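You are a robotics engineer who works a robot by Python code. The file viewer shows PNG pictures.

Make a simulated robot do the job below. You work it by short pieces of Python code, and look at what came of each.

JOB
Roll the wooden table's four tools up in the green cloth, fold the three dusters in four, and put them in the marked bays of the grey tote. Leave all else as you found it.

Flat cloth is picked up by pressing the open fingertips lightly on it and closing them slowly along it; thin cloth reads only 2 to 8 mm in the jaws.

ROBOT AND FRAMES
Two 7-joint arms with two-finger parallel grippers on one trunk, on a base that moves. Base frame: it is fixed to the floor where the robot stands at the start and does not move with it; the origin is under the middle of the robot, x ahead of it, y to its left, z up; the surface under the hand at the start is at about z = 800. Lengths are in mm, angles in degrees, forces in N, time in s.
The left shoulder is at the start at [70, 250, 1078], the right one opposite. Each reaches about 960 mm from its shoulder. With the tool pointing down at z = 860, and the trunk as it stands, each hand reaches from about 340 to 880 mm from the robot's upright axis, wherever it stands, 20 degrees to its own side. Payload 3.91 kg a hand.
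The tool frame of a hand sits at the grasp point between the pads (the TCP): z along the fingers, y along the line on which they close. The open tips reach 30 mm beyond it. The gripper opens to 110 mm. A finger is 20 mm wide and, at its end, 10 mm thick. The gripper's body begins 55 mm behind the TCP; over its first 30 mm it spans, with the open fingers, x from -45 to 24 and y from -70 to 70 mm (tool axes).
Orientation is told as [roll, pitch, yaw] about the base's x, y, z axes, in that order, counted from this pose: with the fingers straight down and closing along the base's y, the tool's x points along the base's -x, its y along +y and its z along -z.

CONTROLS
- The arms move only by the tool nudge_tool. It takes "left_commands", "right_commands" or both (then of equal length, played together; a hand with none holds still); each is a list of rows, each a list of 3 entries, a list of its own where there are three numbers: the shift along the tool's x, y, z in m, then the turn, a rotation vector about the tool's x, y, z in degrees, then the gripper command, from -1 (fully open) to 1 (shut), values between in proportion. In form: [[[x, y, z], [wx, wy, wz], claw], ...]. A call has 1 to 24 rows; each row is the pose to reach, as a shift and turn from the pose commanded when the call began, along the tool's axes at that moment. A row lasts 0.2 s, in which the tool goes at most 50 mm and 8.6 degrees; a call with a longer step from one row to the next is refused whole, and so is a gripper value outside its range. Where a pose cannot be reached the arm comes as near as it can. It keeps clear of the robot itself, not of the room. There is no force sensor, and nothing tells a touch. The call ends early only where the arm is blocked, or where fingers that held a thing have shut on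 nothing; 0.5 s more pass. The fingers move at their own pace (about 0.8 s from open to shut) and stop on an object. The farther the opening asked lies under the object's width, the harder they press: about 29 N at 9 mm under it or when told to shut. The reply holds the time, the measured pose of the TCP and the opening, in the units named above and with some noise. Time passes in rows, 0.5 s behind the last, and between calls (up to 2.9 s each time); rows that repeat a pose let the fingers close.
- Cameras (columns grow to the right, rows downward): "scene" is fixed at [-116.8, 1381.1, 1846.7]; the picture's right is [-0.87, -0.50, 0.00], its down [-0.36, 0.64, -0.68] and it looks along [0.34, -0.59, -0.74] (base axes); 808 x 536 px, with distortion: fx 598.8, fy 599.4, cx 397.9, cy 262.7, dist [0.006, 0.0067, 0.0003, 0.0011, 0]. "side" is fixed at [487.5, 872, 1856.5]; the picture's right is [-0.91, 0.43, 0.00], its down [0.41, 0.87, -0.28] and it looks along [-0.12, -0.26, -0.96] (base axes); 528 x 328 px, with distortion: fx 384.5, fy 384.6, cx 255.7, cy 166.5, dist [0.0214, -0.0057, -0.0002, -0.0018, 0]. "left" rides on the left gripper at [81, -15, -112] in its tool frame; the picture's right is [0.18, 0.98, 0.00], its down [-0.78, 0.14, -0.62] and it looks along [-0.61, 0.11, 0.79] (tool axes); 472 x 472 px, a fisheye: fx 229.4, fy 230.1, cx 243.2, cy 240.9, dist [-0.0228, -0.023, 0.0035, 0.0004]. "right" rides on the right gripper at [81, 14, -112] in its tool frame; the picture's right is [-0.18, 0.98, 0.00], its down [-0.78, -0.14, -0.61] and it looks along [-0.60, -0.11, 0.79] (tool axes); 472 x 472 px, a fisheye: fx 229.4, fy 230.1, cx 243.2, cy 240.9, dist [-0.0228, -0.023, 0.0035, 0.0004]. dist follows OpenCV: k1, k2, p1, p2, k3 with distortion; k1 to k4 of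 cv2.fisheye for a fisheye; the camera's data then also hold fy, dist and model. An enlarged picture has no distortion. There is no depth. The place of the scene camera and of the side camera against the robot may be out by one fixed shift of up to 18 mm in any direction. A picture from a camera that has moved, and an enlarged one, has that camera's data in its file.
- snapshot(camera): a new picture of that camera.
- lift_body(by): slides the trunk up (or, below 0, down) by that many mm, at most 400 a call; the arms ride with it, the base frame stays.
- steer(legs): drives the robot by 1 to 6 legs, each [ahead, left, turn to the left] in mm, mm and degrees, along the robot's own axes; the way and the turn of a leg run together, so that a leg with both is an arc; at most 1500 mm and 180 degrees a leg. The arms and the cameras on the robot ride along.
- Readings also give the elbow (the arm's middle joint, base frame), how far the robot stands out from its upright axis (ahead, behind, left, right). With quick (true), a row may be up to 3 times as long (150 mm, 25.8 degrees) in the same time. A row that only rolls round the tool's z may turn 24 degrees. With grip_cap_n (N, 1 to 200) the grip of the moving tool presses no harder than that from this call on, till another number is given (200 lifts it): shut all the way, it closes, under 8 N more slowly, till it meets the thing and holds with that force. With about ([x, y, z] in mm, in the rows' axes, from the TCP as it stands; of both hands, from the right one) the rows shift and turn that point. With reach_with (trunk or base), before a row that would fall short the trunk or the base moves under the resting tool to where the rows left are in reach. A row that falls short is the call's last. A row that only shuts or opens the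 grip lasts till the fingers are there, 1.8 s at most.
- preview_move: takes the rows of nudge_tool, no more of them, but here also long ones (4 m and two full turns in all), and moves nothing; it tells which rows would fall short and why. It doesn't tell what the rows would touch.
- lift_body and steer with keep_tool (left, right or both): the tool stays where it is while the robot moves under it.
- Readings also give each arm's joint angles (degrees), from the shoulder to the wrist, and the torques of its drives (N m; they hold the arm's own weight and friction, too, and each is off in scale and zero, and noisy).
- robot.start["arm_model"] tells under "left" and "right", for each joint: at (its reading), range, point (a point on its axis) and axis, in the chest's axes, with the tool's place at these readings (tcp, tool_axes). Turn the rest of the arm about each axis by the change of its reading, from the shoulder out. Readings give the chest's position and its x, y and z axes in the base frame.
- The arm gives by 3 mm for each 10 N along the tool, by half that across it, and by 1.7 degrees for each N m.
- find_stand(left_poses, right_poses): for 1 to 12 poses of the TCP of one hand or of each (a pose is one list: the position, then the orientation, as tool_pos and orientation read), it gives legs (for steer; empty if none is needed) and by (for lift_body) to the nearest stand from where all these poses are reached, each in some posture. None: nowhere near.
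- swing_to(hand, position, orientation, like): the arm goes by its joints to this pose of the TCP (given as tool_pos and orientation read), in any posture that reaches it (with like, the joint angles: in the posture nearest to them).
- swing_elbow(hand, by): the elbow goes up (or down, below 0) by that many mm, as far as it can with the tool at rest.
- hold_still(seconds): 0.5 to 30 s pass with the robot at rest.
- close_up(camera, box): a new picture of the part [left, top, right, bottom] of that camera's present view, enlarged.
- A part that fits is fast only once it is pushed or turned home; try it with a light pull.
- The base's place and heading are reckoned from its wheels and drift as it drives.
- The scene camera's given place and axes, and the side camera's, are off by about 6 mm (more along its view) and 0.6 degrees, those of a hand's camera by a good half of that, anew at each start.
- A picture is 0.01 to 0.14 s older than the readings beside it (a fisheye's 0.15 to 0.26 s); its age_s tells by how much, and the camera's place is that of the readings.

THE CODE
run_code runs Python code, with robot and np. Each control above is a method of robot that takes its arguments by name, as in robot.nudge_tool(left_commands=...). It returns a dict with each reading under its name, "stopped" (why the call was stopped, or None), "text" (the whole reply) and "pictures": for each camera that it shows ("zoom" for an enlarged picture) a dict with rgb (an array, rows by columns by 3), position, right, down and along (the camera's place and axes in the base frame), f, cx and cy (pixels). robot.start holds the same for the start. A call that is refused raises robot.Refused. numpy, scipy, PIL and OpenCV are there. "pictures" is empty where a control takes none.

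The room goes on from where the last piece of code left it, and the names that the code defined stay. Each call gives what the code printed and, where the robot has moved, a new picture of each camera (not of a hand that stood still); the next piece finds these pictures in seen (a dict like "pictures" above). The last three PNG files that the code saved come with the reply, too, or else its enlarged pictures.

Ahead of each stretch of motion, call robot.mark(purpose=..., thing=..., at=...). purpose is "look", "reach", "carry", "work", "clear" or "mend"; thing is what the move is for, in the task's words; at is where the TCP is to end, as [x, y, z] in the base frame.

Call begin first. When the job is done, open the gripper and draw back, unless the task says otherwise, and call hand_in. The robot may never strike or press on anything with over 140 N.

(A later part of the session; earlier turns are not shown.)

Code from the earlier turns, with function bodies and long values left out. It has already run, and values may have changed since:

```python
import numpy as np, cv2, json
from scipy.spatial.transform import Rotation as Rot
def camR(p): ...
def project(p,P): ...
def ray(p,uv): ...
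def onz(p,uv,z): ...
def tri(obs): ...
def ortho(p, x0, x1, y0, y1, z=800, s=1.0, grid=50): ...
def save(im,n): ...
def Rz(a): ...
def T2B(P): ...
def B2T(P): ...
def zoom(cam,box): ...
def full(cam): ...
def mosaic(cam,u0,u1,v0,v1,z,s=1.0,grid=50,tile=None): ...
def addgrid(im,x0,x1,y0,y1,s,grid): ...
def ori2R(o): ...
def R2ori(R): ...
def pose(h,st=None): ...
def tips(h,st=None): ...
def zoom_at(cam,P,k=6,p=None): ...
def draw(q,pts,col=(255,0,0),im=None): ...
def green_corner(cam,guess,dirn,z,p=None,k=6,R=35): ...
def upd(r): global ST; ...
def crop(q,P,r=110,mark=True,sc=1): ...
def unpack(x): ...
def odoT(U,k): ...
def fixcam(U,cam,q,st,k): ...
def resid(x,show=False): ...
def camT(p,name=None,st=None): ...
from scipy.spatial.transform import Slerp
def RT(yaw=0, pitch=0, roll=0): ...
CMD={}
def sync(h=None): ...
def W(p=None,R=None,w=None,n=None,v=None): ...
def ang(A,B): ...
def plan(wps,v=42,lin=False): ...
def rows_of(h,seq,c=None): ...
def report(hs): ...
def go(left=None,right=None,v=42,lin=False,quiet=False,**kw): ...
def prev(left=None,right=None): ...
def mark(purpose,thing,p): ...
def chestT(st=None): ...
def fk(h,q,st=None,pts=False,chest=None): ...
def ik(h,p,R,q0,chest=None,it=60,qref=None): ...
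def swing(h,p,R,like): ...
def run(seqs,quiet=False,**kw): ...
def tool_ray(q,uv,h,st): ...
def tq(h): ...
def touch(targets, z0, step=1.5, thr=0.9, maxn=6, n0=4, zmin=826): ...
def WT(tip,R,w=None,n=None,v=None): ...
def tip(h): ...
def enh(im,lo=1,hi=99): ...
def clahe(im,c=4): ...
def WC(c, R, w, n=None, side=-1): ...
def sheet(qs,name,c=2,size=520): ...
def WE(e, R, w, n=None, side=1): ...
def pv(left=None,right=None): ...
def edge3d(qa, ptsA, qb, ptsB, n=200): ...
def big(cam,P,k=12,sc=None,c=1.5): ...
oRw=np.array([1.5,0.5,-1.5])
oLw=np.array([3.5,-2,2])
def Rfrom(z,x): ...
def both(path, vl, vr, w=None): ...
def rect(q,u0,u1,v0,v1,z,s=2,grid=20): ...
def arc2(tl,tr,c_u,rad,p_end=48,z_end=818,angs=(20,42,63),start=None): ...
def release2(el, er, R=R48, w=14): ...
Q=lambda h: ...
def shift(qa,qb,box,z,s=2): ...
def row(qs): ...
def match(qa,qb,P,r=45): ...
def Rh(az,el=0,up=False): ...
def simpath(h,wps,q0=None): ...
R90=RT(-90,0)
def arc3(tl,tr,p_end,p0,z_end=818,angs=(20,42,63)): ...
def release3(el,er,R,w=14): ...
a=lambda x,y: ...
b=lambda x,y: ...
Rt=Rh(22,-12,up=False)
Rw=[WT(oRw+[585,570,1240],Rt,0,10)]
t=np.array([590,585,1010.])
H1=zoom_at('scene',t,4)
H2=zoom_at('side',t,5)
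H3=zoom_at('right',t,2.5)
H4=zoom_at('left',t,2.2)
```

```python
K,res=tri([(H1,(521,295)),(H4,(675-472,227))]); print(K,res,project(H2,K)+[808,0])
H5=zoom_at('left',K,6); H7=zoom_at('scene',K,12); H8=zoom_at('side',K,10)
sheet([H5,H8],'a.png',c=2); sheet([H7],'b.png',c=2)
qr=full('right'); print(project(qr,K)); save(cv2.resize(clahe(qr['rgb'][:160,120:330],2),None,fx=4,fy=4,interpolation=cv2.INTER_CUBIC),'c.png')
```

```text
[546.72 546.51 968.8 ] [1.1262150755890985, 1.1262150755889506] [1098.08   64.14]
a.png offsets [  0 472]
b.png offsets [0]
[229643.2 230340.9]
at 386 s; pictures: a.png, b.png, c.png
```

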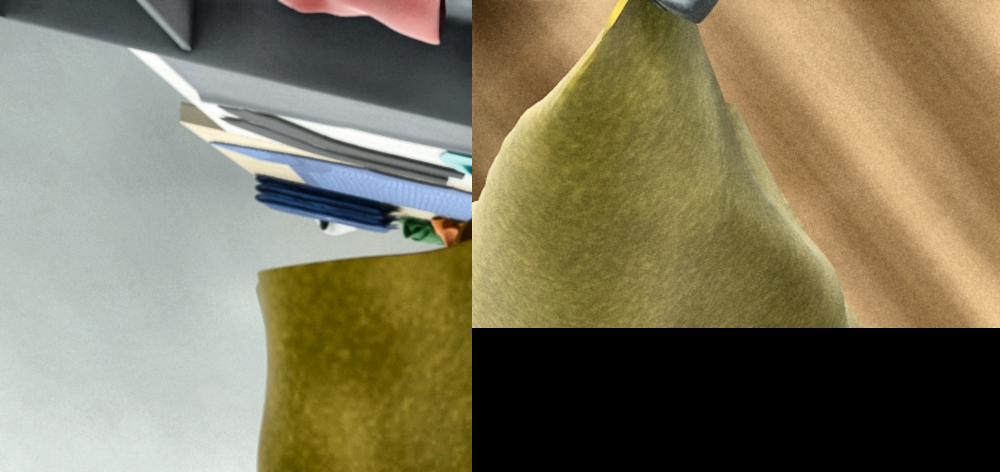

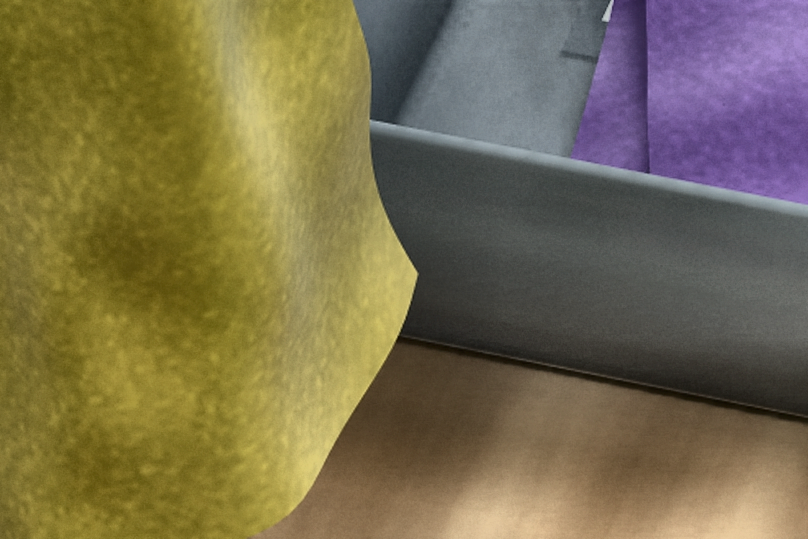

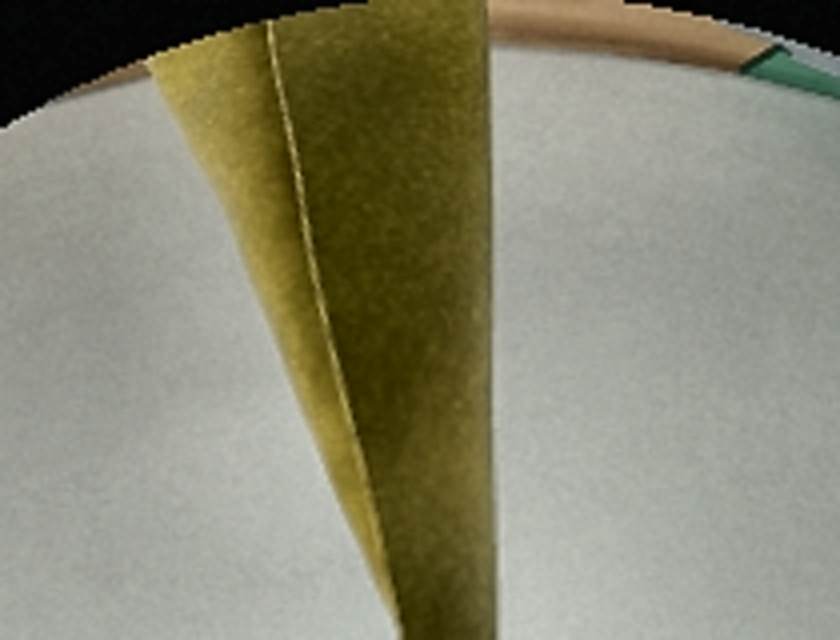

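```python
def endq(h,wps,q0=None):
    seq=plan({h:wps})[h]; q=Q(h) if q0 is None else q0; worst=0
    for p,R,w in seq:
        q,e,a_,elb=ik(h,p,R,q,it=25,qref=q); worst=max(worst,e,a_)
    return q.round(0),round(worst,1),elb.round(0)
Kc=np.array([546,538,970.])-[585,570,1240]
for P in ([620,560,1240],[640,500,1240],[660,460,1240]):
  for az in (-40,-55,-70):
    for el in (-12,-25):
        Rt=Rh(az,el,up=False); r1=endq('right',[WT(oRw+P,Rt,0)])
        K_=np.array(P)+Rz(np.radians(az-22))@Kc; laz=az-22+85
        r2=endq('left',[WT(oLw+K_,Rh(laz-15,-10),44)])
        print(P,az,el,r1,'| left',K_.round(0),laz-15,r2)
```

```text
[620, 560, 1240] -40 -12 (array([ 141.,   -2., -118.,   87., -108.,  103.,  -70.]), np.float64(0.0), array([ 308.,  370., 1369.])) | left [573. 579. 970.] 8 (array([  60.,   10.,  -72.,  118.,  161.,  108., -111.]), np.float64(78.9), array([391., 891., 874.]))
[620, 560, 1240] -40 -25 (array([ 141.,   -0., -115.,   82.,  -97.,  100.,  -75.]), np.float64(0.0), array([ 306.,  358., 1372.])) | left [573. 579. 970.] 8 (array([  60.,   10.,  -72.,  118.,  161.,  108., -111.]), np.float64(78.9), array([391., 891., 874.]))
[620, 560, 1240] -55 -12 (array([ 138.,   -9., -121.,   74., -103.,  113.,  -70.]), np.float64(0.0), array([ 320.,  418., 1349.])) | left [580. 591. 970.] -7 (array([  70.,   23.,  -80.,  125.,  164.,   93., -101.]), np.float64(75.5), array([396., 978., 939.]))
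[620, 560, 1240] -55 -25 (array([ 138.,   -7., -118.,   69.,  -94.,  111.,  -73.]), np.float64(0.0), array([ 319.,  405., 1354.])) | left [580. 591. 970.] -7 (array([  70.,   23.,  -80.,  125.,  164.,   93., -101.]), np.float64(75.5), array([396., 978., 939.]))
[620, 560, 1240] -70 -12 (array([ 138.,  -20., -135.,   58.,  -88.,  115.,  -72.]), np.float64(3.5), array([ 306.,  486., 1333.])) | left [589. 600. 970.] -22 (array([ 121.,   20., -133.,  128.,  164.,   69.,  -49.]), np.float64(57.4), array([ 377.,  962., 1250.]))
[620, 560, 1240] -70 -25 (array([ 137.,  -16., -129.,   54.,  -84.,  115.,  -72.]), np.float64(4.1), array([ 315.,  464., 1336.])) | left [589. 600. 970.] -22 (array([ 121.,   20., -133.,  128.,  164.,   69.,  -49.]), np.float64(57.4), array([ 377.,  962., 1250.]))
[640, 500, 1240] -40 -12 (array([ 141.,    5., -120.,   91., -112.,  100.,  -71.]), np.float64(0.0), array([ 310.,  319., 1369.])) | left [593. 519. 970.] 8 (array([  61.,    2.,  -73.,  108.,  160.,  106., -110.]), np.float64(82.7), array([398., 833., 879.]))
[640, 500, 1240] -40 -25 (array([ 141.,    7., -118.,   86., -100.,   97.,  -77.]), np.float64(0.0), array([ 306.,  309., 1372.])) | left [593. 519. 970.] 8 (array([  61.,    2.,  -73.,  108.,  160.,  106., -110.]), np.float64(82.7), array([398., 833., 879.]))
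[640, 500, 1240] -55 -12 (array([ 138.,   -2., -122.,   79., -106.,  110.,  -71.]), np.float64(0.0), array([ 325.,  369., 1355.])) | left [600. 531. 970.] -7 (array([  63.,   12.,  -73.,  115.,  164.,   91., -110.]), np.float64(72.1), array([398., 906., 891.]))
[640, 500, 1240] -55 -25 (array([ 138.,   -0., -120.,   74.,  -96.,  108.,  -74.]), np.float64(0.0), array([ 322.,  357., 1358.])) | left [600. 531. 970.] -7 (array([  63.,   12.,  -73.,  115.,  164.,   91., -110.]), np.float64(72.1), array([398., 906., 891.]))
[640, 500, 1240] -70 -12 (array([ 137.,  -11., -132.,   65.,  -96.,  115.,  -71.]), np.float64(2.5), array([ 325.,  429., 1341.])) | left [609. 540. 970.] -22 (array([ 114.,   15., -125.,  121.,  164.,   70.,  -56.]), np.float64(71.5), array([ 404.,  928., 1217.]))
[640, 500, 1240] -70 -25 (array([ 136.,   -8., -126.,   61.,  -90.,  115.,  -72.]), np.float64(1.7), array([ 331.,  408., 1341.])) | left [609. 540. 970.] -22 (array([ 114.,   15., -125.,  121.,  164.,   70.,  -56.]), np.float64(71.5), array([ 404.,  928., 1217.]))
[660, 460, 1240] -40 -12 (array([ 140.,   10., -122.,   92., -115.,   98.,  -73.]), np.float64(0.0), array([ 312.,  287., 1364.])) | left [613. 479. 970.] 8 (array([  63.,   -3.,  -73.,   99.,  160.,  103., -109.]), np.float64(81.6), array([401., 797., 888.]))
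[660, 460, 1240] -40 -25 (array([ 141.,   11., -120.,   87., -103.,   95.,  -79.]), np.float64(0.0), array([ 307.,  280., 1367.])) | left [613. 479. 970.] 8 (array([  63.,   -3.,  -73.,   99.,  160.,  103., -109.]), np.float64(81.6), array([401., 797., 888.]))
[660, 460, 1240] -55 -12 (array([ 137.,    2., -124.,   80., -109.,  108.,  -72.]), np.float64(0.0), array([ 329.,  338., 1352.])) | left [620. 491. 970.] -7 (array([  62.,    6.,  -71.,  108.,  164.,   89., -112.]), np.float64(72.3), array([399., 863., 882.]))
[660, 460, 1240] -55 -25 (array([ 138.,    4., -121.,   75.,  -99.,  105.,  -75.]), np.float64(0.0), array([ 325.,  328., 1356.])) | left [620. 491. 970.] -7 (array([  62.,    6.,  -71.,  108.,  164.,   89., -112.]), np.float64(72.3), array([399., 863., 882.]))
[660, 460, 1240] -70 -12 (array([ 135.,   -6., -130.,   66., -102.,  115.,  -72.]), np.float64(1.4), array([ 340.,  392., 1335.])) | left [629. 500. 970.] -22 (array([ 109.,   12., -119.,  114.,  164.,   69.,  -62.]), np.float64(76.0), array([ 420.,  908., 1185.]))
[660, 460, 1240] -70 -25 (array([ 134.,   -3., -124.,   62.,  -96.,  115.,  -74.]), np.float64(0.2), array([ 344.,  374., 1334.])) | left [629. 500. 970.] -22 (array([ 109.,   12., -119.,  114.,  164.,   69.,  -62.]), np.float64(76.0), array([ 420.,  908., 1185.]))
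at 386 s; pictures: none, as the robot has not moved
```

```python
P=np.array([635,520,1240.]); azr=-52
K_=P+Rz(np.radians(azr-22))@Kc; print(K_)
Rg=Rh(0,-25)
Rw=[WT(oRw+[612,545,1240],Rh(-15,-15),0,6),WT(oRw+P,Rh(azr,-18),0,7)]
Lw=[WT(oLw+[520,660,1010],Rh(-52,-42),44,6),WT(oLw+K_-85*Rg[:,2]+[0,5,6],Rg,44,7)]
simpath('left',Lw); simpath('right',Rw); print(pv(Lw,Rw))
print(endq('left',Lw+[WT(oLw+K_+20*Rg[:,2],Rg,44)]))
```

```text
[593.49 548.67 970.  ]
2 [ 540.  702. 1029.] [ 87.  57. -79. 115. 115. -37. -22.] 0.0 [ 275. 1163. 1059.]
5 [ 510.  676. 1032.] [101.  51. -87. 125.  82. -52.  29.] 0.0 [ 304. 1136. 1119.]
8 [ 499.  634. 1031.] [100.  40. -86. 132.  50. -70.  70.] 0.0 [ 358. 1079. 1121.]
11 [ 493.  575. 1028.] [100.  19. -89. 128.  37. -99.  97.] 0.0 [ 422.  952. 1130.]
12 [ 493.  552. 1027.] [  99.   12.  -91.  124.   36. -107.  103.] 0.0 [ 434.  904. 1130.]
2 [ 572.  556. 1246.] [ 144.   23. -113.  113. -124.   69.  -80.] 0.0 [ 279.  199. 1364.]
5 [ 586.  553. 1246.] [ 144.   14. -115.  105. -116.   83.  -76.] 0.0 [ 286.  261. 1380.]
8 [ 599.  549. 1247.] [ 143.    6. -117.   95. -109.   94.  -73.] 0.0 [ 297.  311. 1379.]
11 [ 614.  545. 1248.] [ 140.   -0. -119.   82. -103.  104.  -72.] 0.0 [ 313.  357. 1367.]
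12 [ 619.  543. 1248.] [ 139.   -2. -120.   78. -101.  108.  -72.] 0.0 [ 319.  371. 1360.]
every row is in reach
True
(array([ 95.,  14., -97., 111.,  29., -93.,  99.]), np.float64(0.0), array([ 436.,  914., 1101.]))
at 386 s; pictures: scene, side
```

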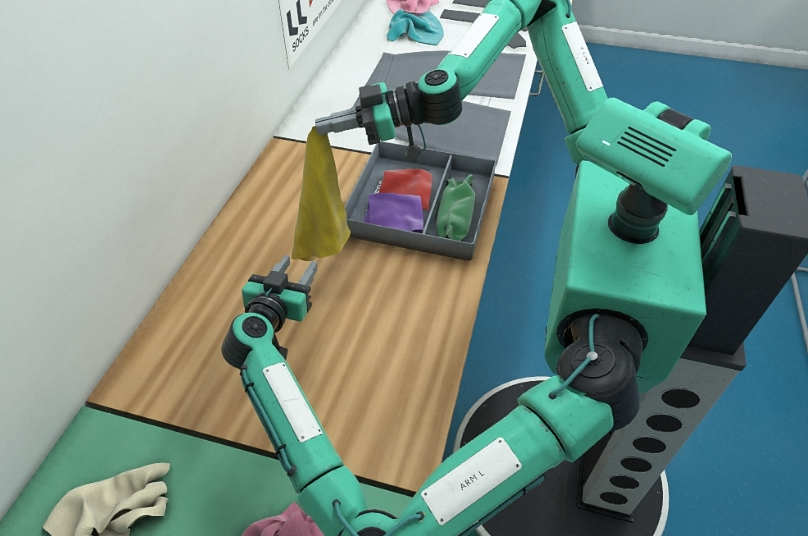

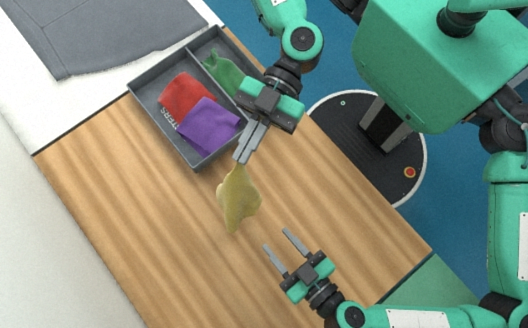

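```python
P=np.array([645,535,1240.]); azr=-52
K_=P+Rz(np.radians(azr-22))@Kc; print(K_)
Rg=Rh(-6,-25)
Rw=[WT(oRw+[616,552,1240],Rh(-15,-15),0,6),WT(oRw+P,Rh(azr,-18),0,7)]
Lw=[WT(oLw+[522,665,1010],Rh(-54,-42),44,6),WT(oLw+K_-85*Rg[:,2]+[0,3,6],Rg,44,7)]
assert pv(Lw,Rw)
mark('reach','yellow duster',Lw[-1]['p'])
go(Lw,Rw)
```

```text
[603.49 563.67 970.  ]
every row is in reach
t 389.2 rows 13
  left: at [ 503.   575.5 1027.4] err [-0.4 -0.   0.8] ang 0.2 w 44.1 q [104.8, 18.6, -95.1, 127.7, 37.5, -96.2, 102.5] tq [21.12, 0.06, 9.99, -0.98, -0.78, -0.18, 0.03]
  right: at [ 627.7  556.9 1247.4] err [-1.3 -1.1 -0.4] ang 0.3 w 1.9 q [138.8, -4.4, -120.8, 75.0, -100.9, 107.2, -72.6] tq [20.32, 6.7, 3.94, -7.55, -0.94, 0.3, -0.01]
at 389 s; pictures: scene, right, left, side
```

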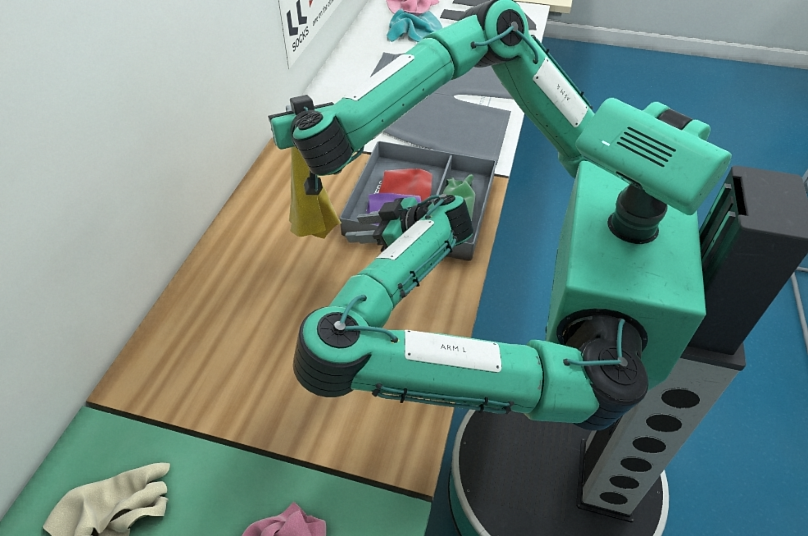

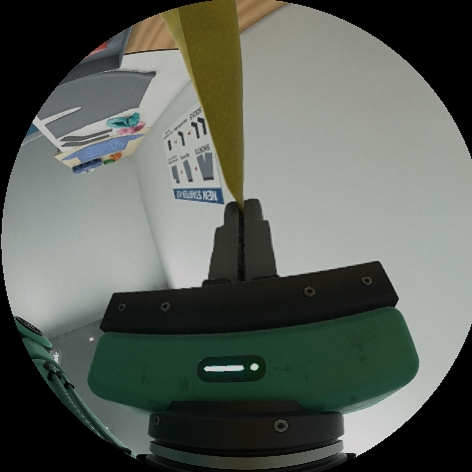

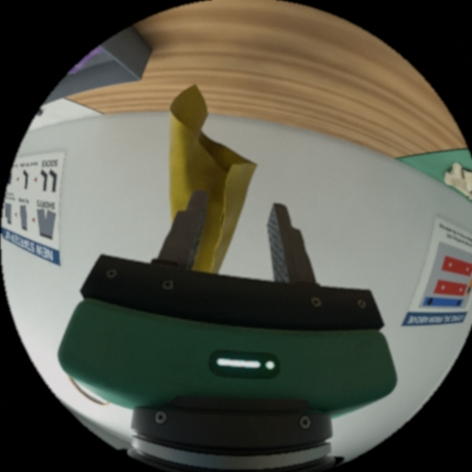

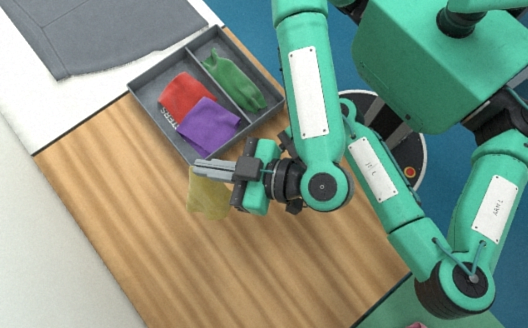

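```python
t=K_+[10,0,15]
H1=zoom_at('scene',t,5); H2=zoom_at('side',t,6); H4=zoom_at('left',t,2.2)
sheet([H1,H2],'a.png',c=1.5); sheet([H4],'b.png',c=1.5)
print([project(q,K_).round(0) for q in (H1,H2,H4)])
```

```text
a.png offsets [  0 808]
b.png offsets [0]
[array([433., 302.]), array([288., 158.]), array([246., 269.])]
at 393 s; pictures: a.png, b.png
```

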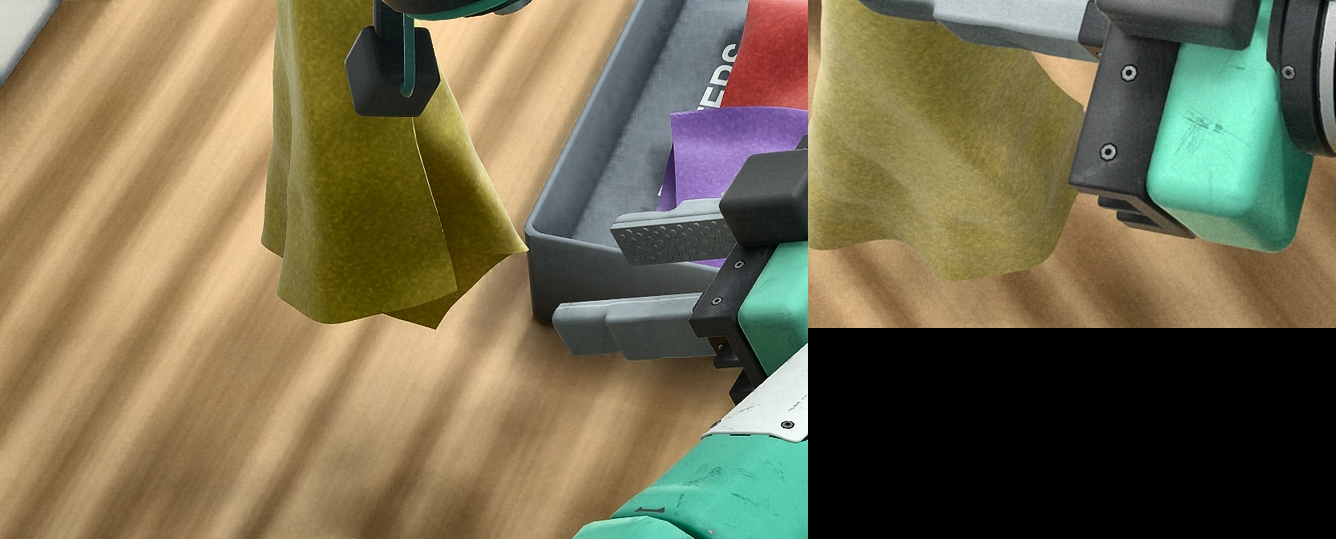

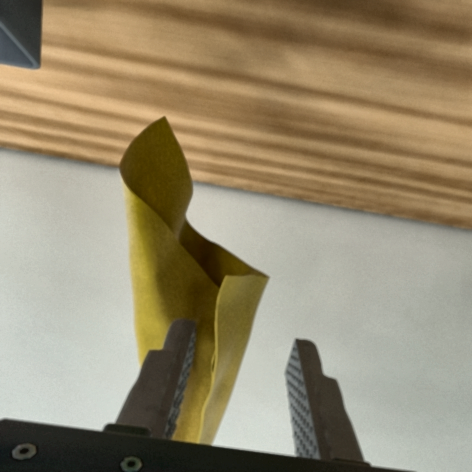

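```python
K,res=tri([(H1,(457,288)),(H4,(225,276))]); print(K,res)
H5=zoom_at('left',K+[8,5,10],6); H7=zoom_at('scene',K+[20,0,15],11)
sheet([H5,H7],'a.png',c=2); print(project(H5,K),project(H7,K)+[472,0])
```

```text
[595.16 554.13 975.19] [2.648965012867413, 2.6489650128673663]
a.png offsets [  0 472]
[219.54 189.68] [988.99 350.67]
at 393 s; pictures: a.png
```

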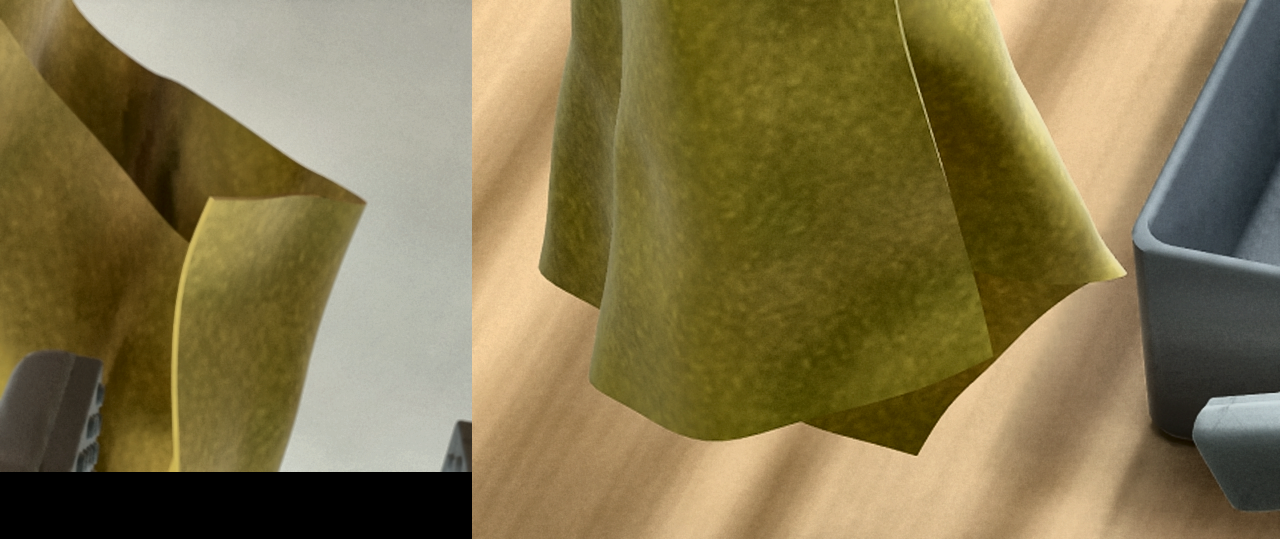

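```python
K,res=tri([(H5,(211,198)),(H7,(992-472,357))]); print(K,res)
print('up',edge3d(H7,np.array([(982,315),(968,260),(950,195),(930,125),(910,60)])-[472,0],H5,[(211,198),(195,230),(182,270),(176,320),(176,400),(176,470)]).round(0))
print('down',edge3d(H7,np.array([(950,373),(900,391),(850,409),(800,423),(750,437),(700,440)])-[472,0],H5,[(211,198),(240,200),(280,197),(320,196),(345,200),(365,204)]).round(0))
print('inner bulge',tri([(H4,(121,168)),(H1,(527,251))]),'lowest',tri([(H4,(164,117)),(H1,(437,330))]))
print(project(H4,tips('left')-oLw).round(0))
```

```text
[594.13 554.11 975.87] [1.5323782153009655, 1.5323782153010883]
up [[ 597.  551.  981.]
 [ 600.  549.  993.]
 [ 601.  551. 1011.]
 [ 604.  552. 1027.]
 [ 611.  547. 1031.]]
down [[600. 561. 975.]
 [609. 567. 973.]
 [617. 572. 971.]
 [625. 577. 970.]
 [634. 580. 968.]
 [644. 581. 966.]]
inner bulge (array([594.06, 482.75, 927.47]), [0.08979701150125284, 0.08979701150125009]) lowest (array([637.93, 491.41, 876.53]), [1.4000509950969109, 1.4000509950969497])
[[196. 358.]
 [200. 319.]
 [174. 355.]
 [176. 315.]
 [289. 373.]
 [300. 336.]
 [309. 376.]
 [322. 340.]]
at 393 s; pictures: none, as the robot has not moved
```

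```python
for az,el in ((15,-12),(15,-18),(10,-12),(20,-18)):
    Rg=Rh(az,el); gl=K+18*Rg[:,2]-7*Rg[:,0]+3*Rg[:,1]
    print(az,el,endq('left',[WT(oLw+gl-40*Rg[:,2],Rg,38)]),endq('left',[WT(oLw+gl-40*Rg[:,2],Rg,38),WT(oLw+gl,Rg,38)]))
Rg=Rh(10,-14); gl=K+18*Rg[:,2]-7*Rg[:,0]+3*Rg[:,1]
Lw=[WT(oLw+gl-38*Rg[:,2]-3*Rg[:,1],Rg,38,3),WT(oLw+gl,Rg,38,3)]
assert pv(Lw)
mark('reach','yellow duster',gl-30*Rg[:,2])
go(Lw)
H5=zoom_at('left',gl,3); H7=zoom_at('scene',gl,10)
sheet([H5,H7],'a.png',c=1.5)
```

```text
15 -12 (array([ 101.,    3., -104.,  111.,   27., -114.,  114.]), np.float64(0.0), array([ 439.,  844., 1137.])) (array([ 101.,    5., -106.,  107.,   26., -108.,  113.]), np.float64(0.0), array([ 439.,  857., 1135.]))
15 -18 (array([ 101.,    5., -101.,  110.,   33., -111.,  112.]), np.float64(0.0), array([ 438.,  852., 1140.])) (array([ 101.,    7., -103.,  106.,   31., -106.,  111.]), np.float64(0.0), array([ 438.,  865., 1135.]))
10 -12 (array([ 101.,    6., -104.,  114.,   25., -110.,  113.]), np.float64(0.0), array([ 438.,  863., 1138.])) (array([ 101.,    8., -106.,  109.,   23., -104.,  112.]), np.float64(0.0), array([ 438.,  874., 1136.]))
20 -18 (array([ 101.,    2., -101.,  107.,   35., -115.,  114.]), np.float64(0.3), array([ 439.,  834., 1139.])) (array([ 101.,    4., -103.,  104.,   33., -110.,  113.]), np.float64(0.1), array([ 439.,  849., 1134.]))
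every row is in reach
t 394.5 rows 6
  left: at [587.8 552.9 987.8] err [ 0.5 -0.4  0.2] ang 0.1 w 38.0 q [101.1, 7.9, -104.9, 109.5, 25.2, -103.4, 110.6] tq [24.08, 0.42, 11.14, -0.38, -0.86, -0.23, 0.03]
a.png offsets [  0 472]
at 395 s; pictures: scene, left, side, a.png
```

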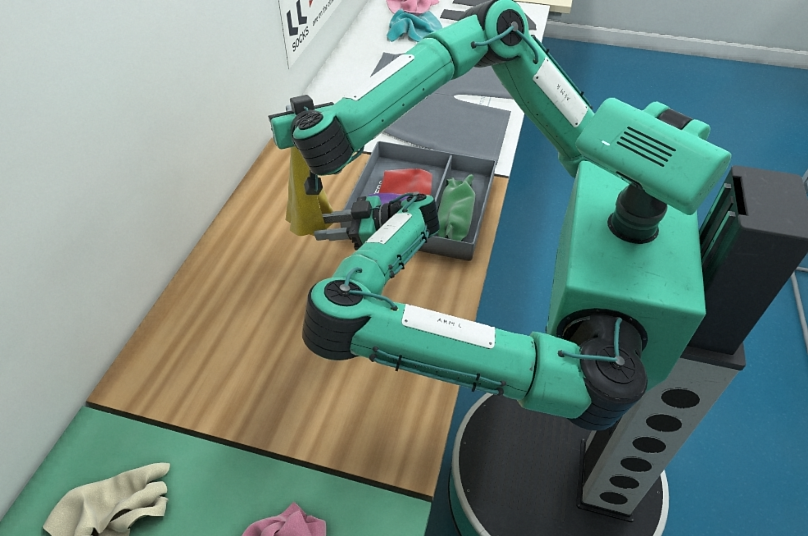

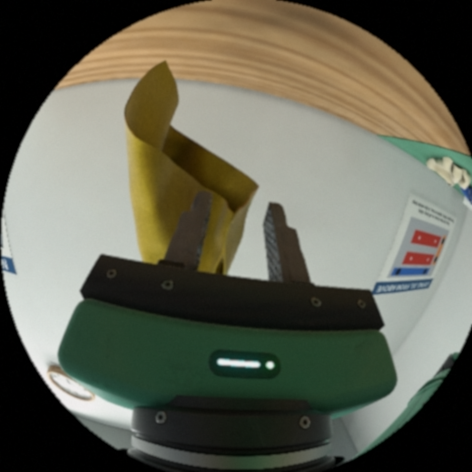

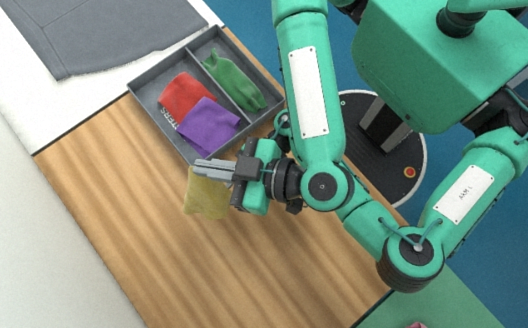

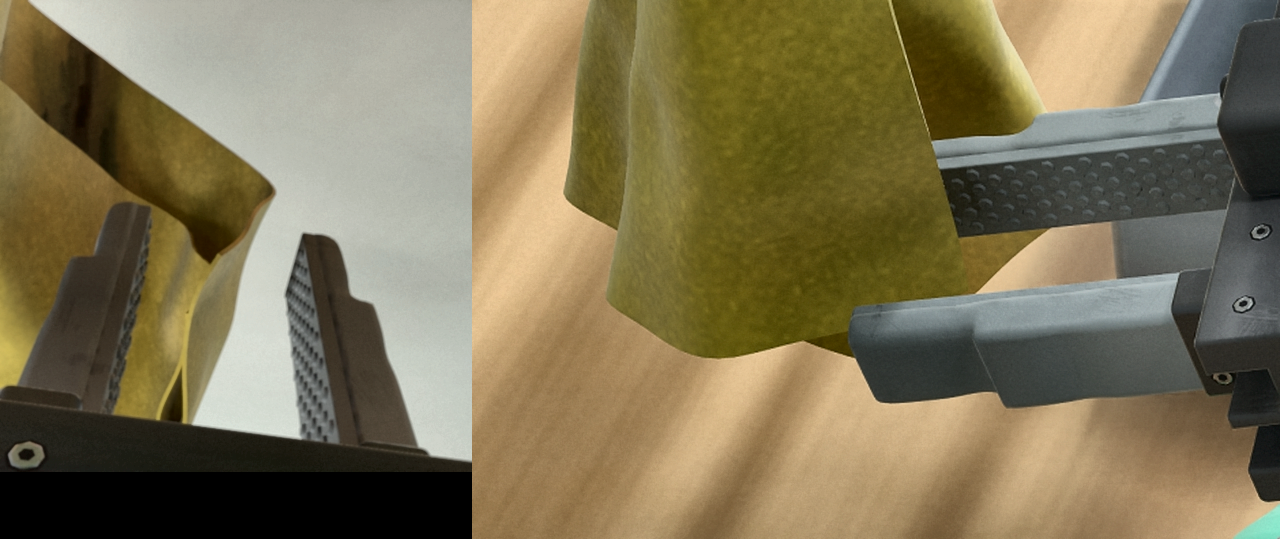

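```python
go(left=[W(None,None,6,3),W(None,None,0,1)],lin=True)
H5=zoom_at('left',gl,4); H7=zoom_at('scene',gl,10)
sheet([H5,H7],'a.png',c=1.5)
```

```text
t 396.1 rows 4
  left: at [587.  552.5 987.8] err [-0.3 -0.8  0.2] ang 0.2 w 1.9 q [101.0, 7.8, -104.9, 109.5, 25.0, -103.6, 110.6] tq [23.98, -0.06, 11.47, 0.04, -0.76, -0.37, 0.09]
a.png offsets [  0 472]
at 396 s; pictures: scene, left, side, a.png
```

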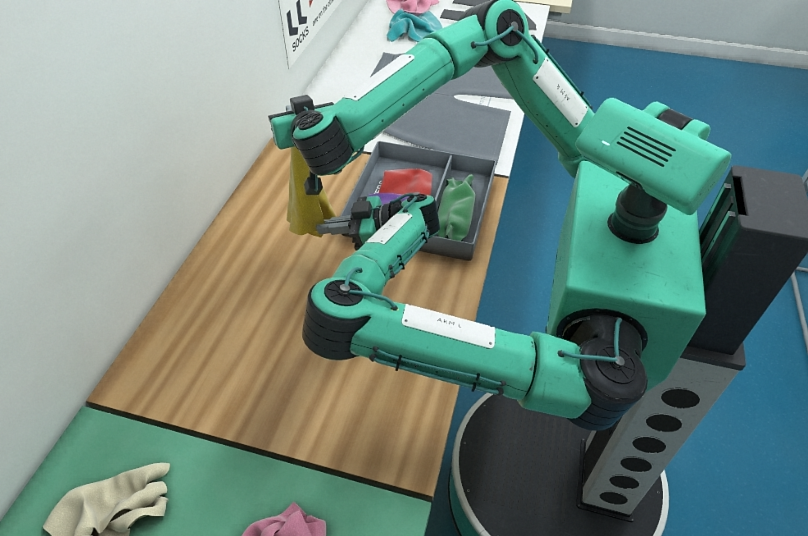

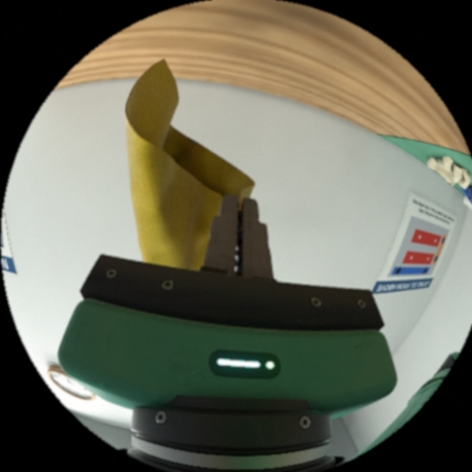

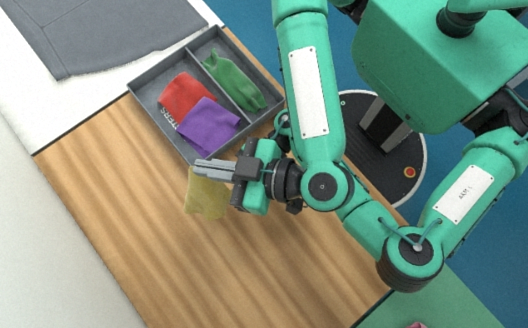

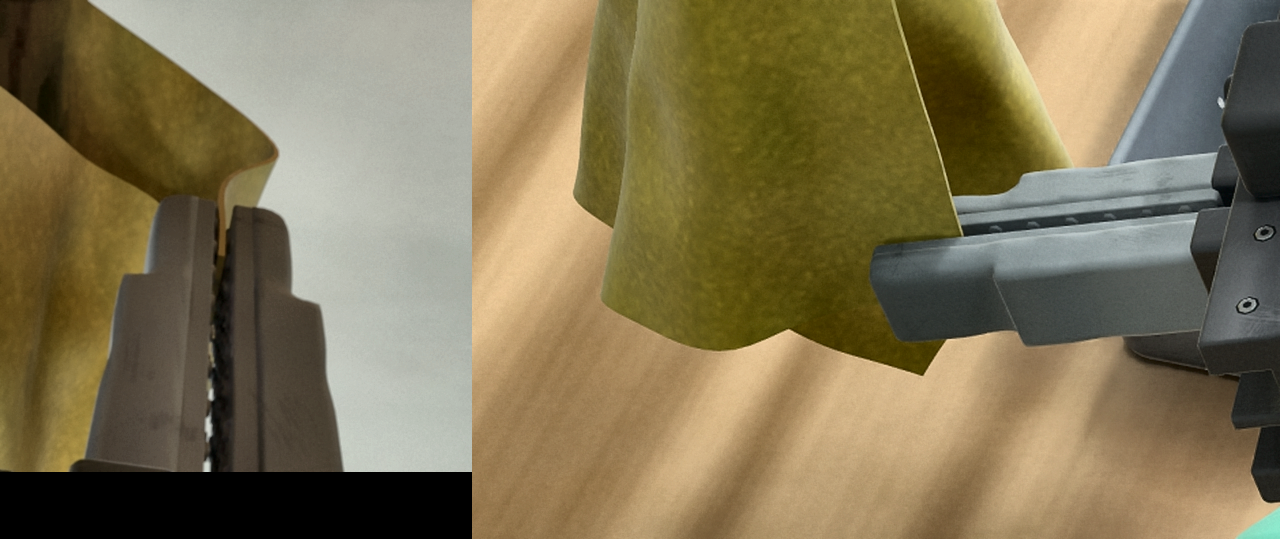

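```python
def armpts(h,q):
    p,R,J=fk(h,q,pts=True); el=J[3][0]; wr=J[5][0]
    P=[(el+(wr-el)*s,55) for s in np.linspace(0,1,8)]+[(wr+(p-70*R[:,2]-wr)*s,45) for s in np.linspace(0,1,4)]
    P+=[(p-75*R[:,2]+y*R[:,1]-10*R[:,0],36) for y in (-45,0,45)]+[(p-112*R[:,2]+81*R[:,0],32),(p+10*R[:,2],20)]
    return P
def clearance(Lw,Rw):
    s=plan({'left':Lw,'right':Rw}); ql,qr=Q('left'),Q('right')
    for i,((pl,Rl_,_),(pr,Rr_,_)) in enumerate(zip(s['left'],s['right'])):
        ql,e1,_,ell=ik('left',pl,Rl_,ql,it=25,qref=ql); qr,e2,_,elr=ik('right',pr,Rr_,qr,it=25,qref=qr)
        c=min(np.linalg.norm(a-b)-ra-rb for a,ra in armpts('left',ql) for b,rb in armpts('right',qr))
        d=np.linalg.norm((pl+30*Rl_[:,2]-oLw)-(pr+30*Rr_[:,2]-oRw))
        if i%2==0: print(i,'clear',round(c),'span',round(d),ql.round(0),qr.round(0),round(e1+e2,1))
Sl=Slerp([0,1],Rot.from_matrix([CMD['left'][1],R90])); Sr=Slerp([0,1],Rot.from_matrix([CMD['right'][1],R90]))
print(ang(CMD['left'][1],R90),ang(CMD['right'][1],R90))
Lw=[WT(oLw+[590,635,1045],Sl(.28).as_matrix(),0,6),WT(oLw+[545,710,1082],Sl(.66).as_matrix(),0,6),WT(oLw+[495,738,1090],R90,0,6)]
Rw=[WT(oRw+[610,495,1240],Sr(.55).as_matrix(),0,6),WT(oRw+[550,484,1165],Sr(.88).as_matrix(),0,6),WT(oRw+[495,483,1090],R90,0,6)]
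clearance(Lw,Rw); print(pv(Lw,Rw))
```

```text
119.13491751142855 80.19658504805675
0 clear 104 span 258 [ 103.   12. -104.  113.   28.  -99.  106.] [ 138.   -3. -119.   71.  -97.  108.  -72.] 0.0
2 clear 124 span 247 [ 107.   20. -102.  118.   35.  -90.   95.] [ 137.    0. -114.   67.  -89.  111.  -69.] 0.0
4 clear 131 span 241 [111.  27. -99. 120.  45. -82.  81.] [ 136.    4. -110.   64.  -81.  113.  -63.] 0.0
6 clear 119 span 241 [115.  34. -97. 120.  58. -74.  63.] [ 135.    8. -107.   64.  -74.  114.  -57.] 0.0
8 clear 101 span 239 [117.  39. -94. 118.  75. -71.  40.] [ 133.   13. -104.   71.  -68.  112.  -48.] 0.0
10 clear 100 span 240 [118.  42. -92. 114.  90. -75.  19.] [ 132.   19. -103.   78.  -63.  107.  -40.] 0.0
12 clear 101 span 243 [118.  42. -90. 109. 101. -82.   3.] [ 130.   23. -102.   85.  -60.  103.  -33.] 0.0
14 clear 99 span 248 [118.  40. -89. 105. 108. -90.  -9.] [ 129.   26. -102.   91.  -58.   99.  -29.] 0.0
16 clear 97 span 254 [118.  38. -89. 102. 114. -98. -19.] [ 128.   29. -102.   96.  -58.   95.  -25.] 0.0
every row is in reach
True
at 396 s; pictures: scene, side
```

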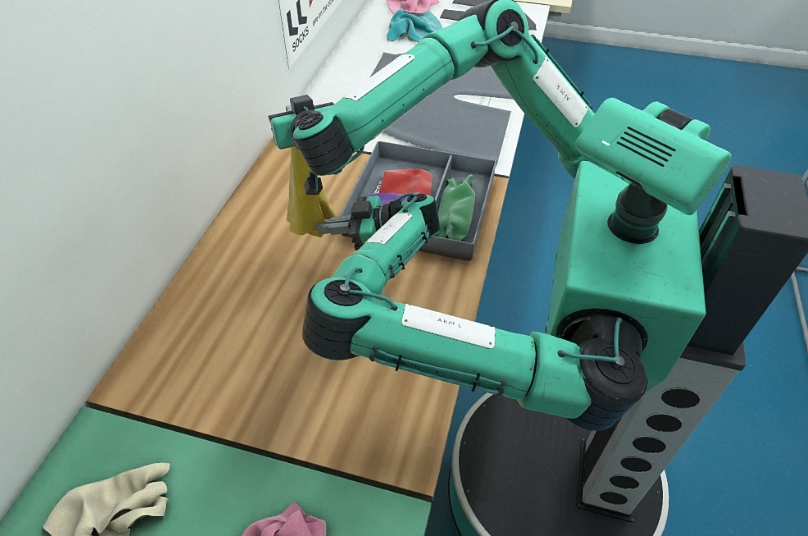

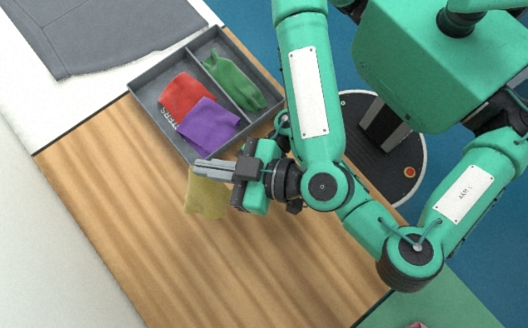

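```python
Py=lambda d: Rot.from_euler('y',-d,degrees=True).as_matrix()
Rw=[WT(oRw+[610,495,1238],Py(8)@Sr(.55).as_matrix(),0,6),WT(oRw+[550,484,1165],Py(5)@Sr(.88).as_matrix(),0,6),WT(oRw+[495,483,1090],R90,0,6)]
assert pv(Lw,Rw)
mark('work','yellow duster',[495,610,1120])
go(Lw,Rw)
```

```text
every row is in reach
t 400.9 rows 18
  left: at [ 498.7  735.6 1122.6] err [ 0.2 -0.4  0.6] ang 0.2 w 1.9 q [120.4, 36.0, -91.8, 100.3, 117.4, -101.1, -23.9] tq [21.87, -2.73, 10.29, -2.98, 0.09, 0.07, 0.1]
  right: at [ 495.8  483.4 1118.3] err [-0.7 -0.1 -0.2] ang 0.2 w 1.9 q [132.9, 29.8, -108.4, 100.0, -53.6, 89.2, -25.7] tq [19.61, -2.9, 7.6, -5.65, 0.0, 0.05, 0.13]
at 401 s; pictures: scene, right, left, side
```

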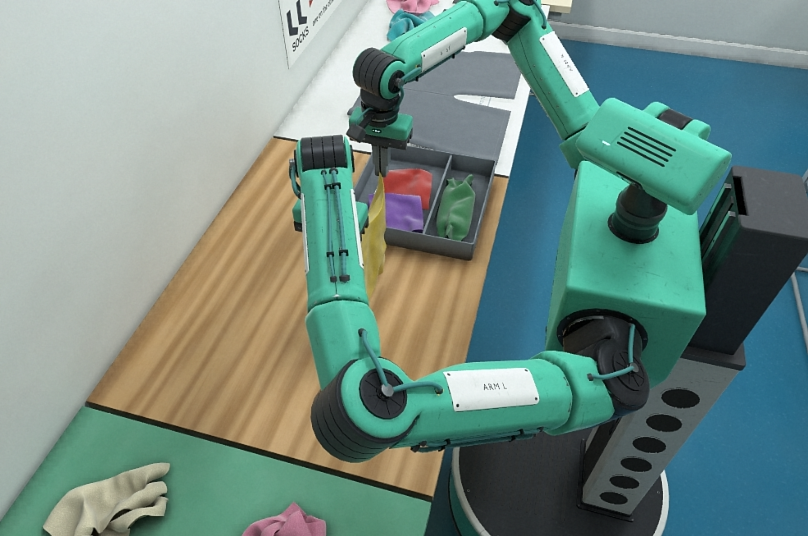

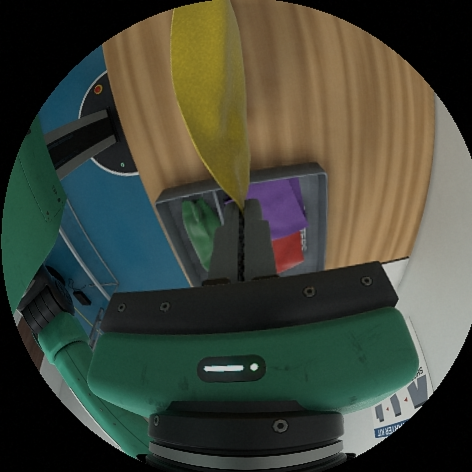

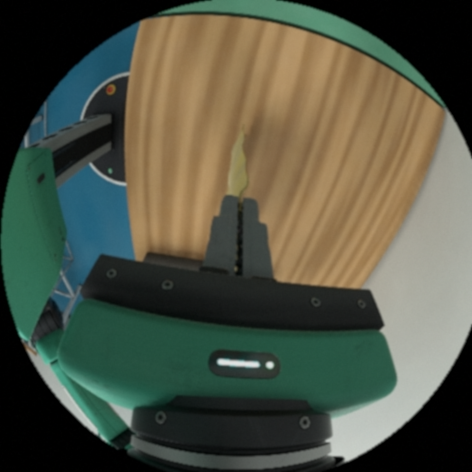

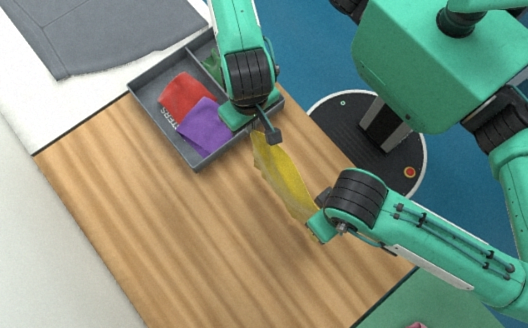

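```python
Z1=zoom_at('left',[495,745,900],3); Z2=zoom_at('side',[495,600,900],3.5); Z3=zoom_at('scene',[495,520,900],5); Z4=zoom_at('right',[495,540,900],2)
sheet([Z1,Z2,Z4],'a.png',c=2); sheet([Z3],'b.png',c=2)
```

```text
a.png offsets [   0  472 1000]
b.png offsets [0]
at 402 s; pictures: a.png, b.png
```

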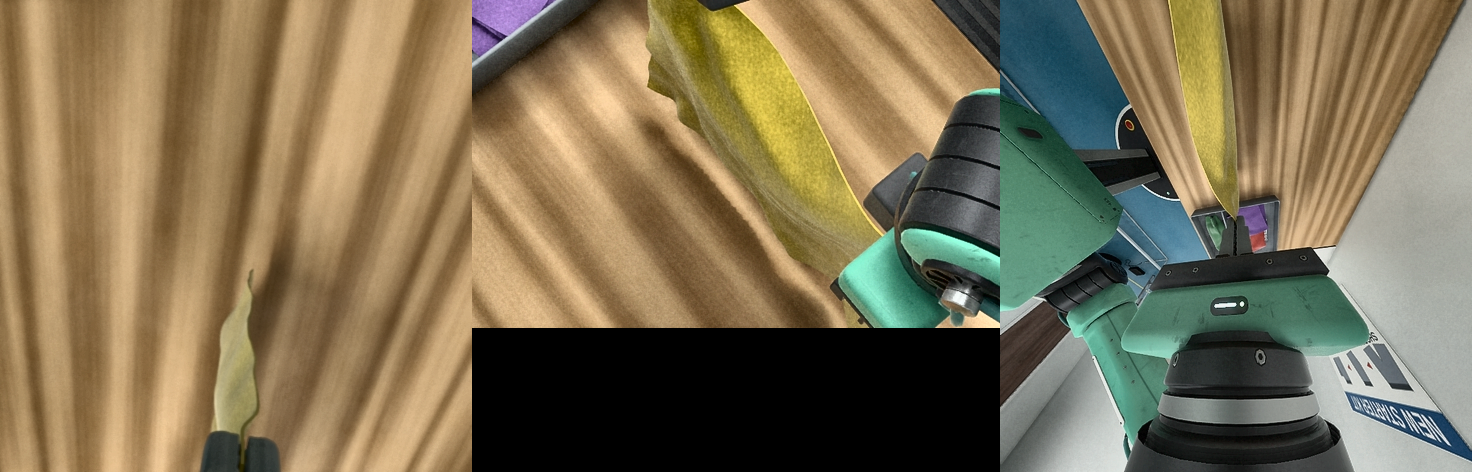

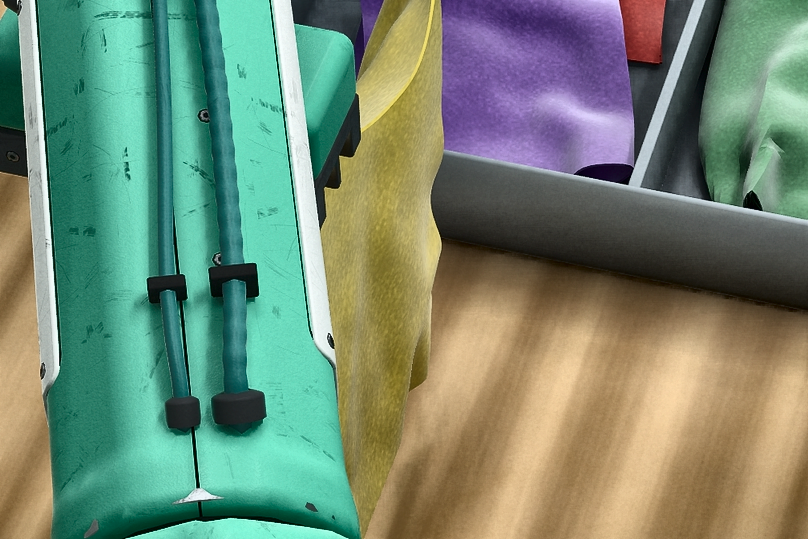

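```python
L,Rr=both([(490,1076,0,2),(466,1058,0,2),(436,1044,0,1),(398,1000,0,2),(358,940,-2,3)],[743,744,744,744,744],[479,479,479,479,479])
assert pv(L,Rr)
mark('work','yellow duster',[359,611,970])
go(L,Rr)
ql=full('left'); qr=full('right')
bx=(330,550,450,790)
m1=mosaic('side',*bx,804,2,20); m2=rect(ql,*bx,804); m3=rect(qr,*bx,804)
Z1=zoom_at('left',[470,745,806],4); Z4=zoom_at('right',[470,490,808],3); Z5=zoom_at('right',tip('right')+[0,40,0],2)
save(np.vstack([np.hstack([m1,np.pad(Z5['rgb'][:440],((0,0),(0,208),(0,0)))]),np.hstack([m2,m3])]),'a.png')
sheet([Z1,Z4],'b.png',c=2)
```

```text
every row is in reach
t 404.8 rows 10
  left: at [362.  741.5 971.9] err [-0.5 -0.5 -0.1] ang 0.1 w 1.9 q [113.7, 45.1, -97.3, 132.5, 110.5, -86.2, -4.9] tq [17.49, -3.73, 9.03, -1.25, -0.04, 0.01, 0.09]
  right: at [359.9 478.8 967.5] err [-0.6 -0.7 -1. ] ang 0.3 w 1.9 q [128.8, 34.2, -113.4, 130.9, -63.1, 71.1, -4.4] tq [16.48, -2.73, 7.08, -3.85, 0.09, 0.17, 0.07]
b.png offsets [  0 472]
at 405 s; pictures: scene, right, left, side, a.png, b.png
```

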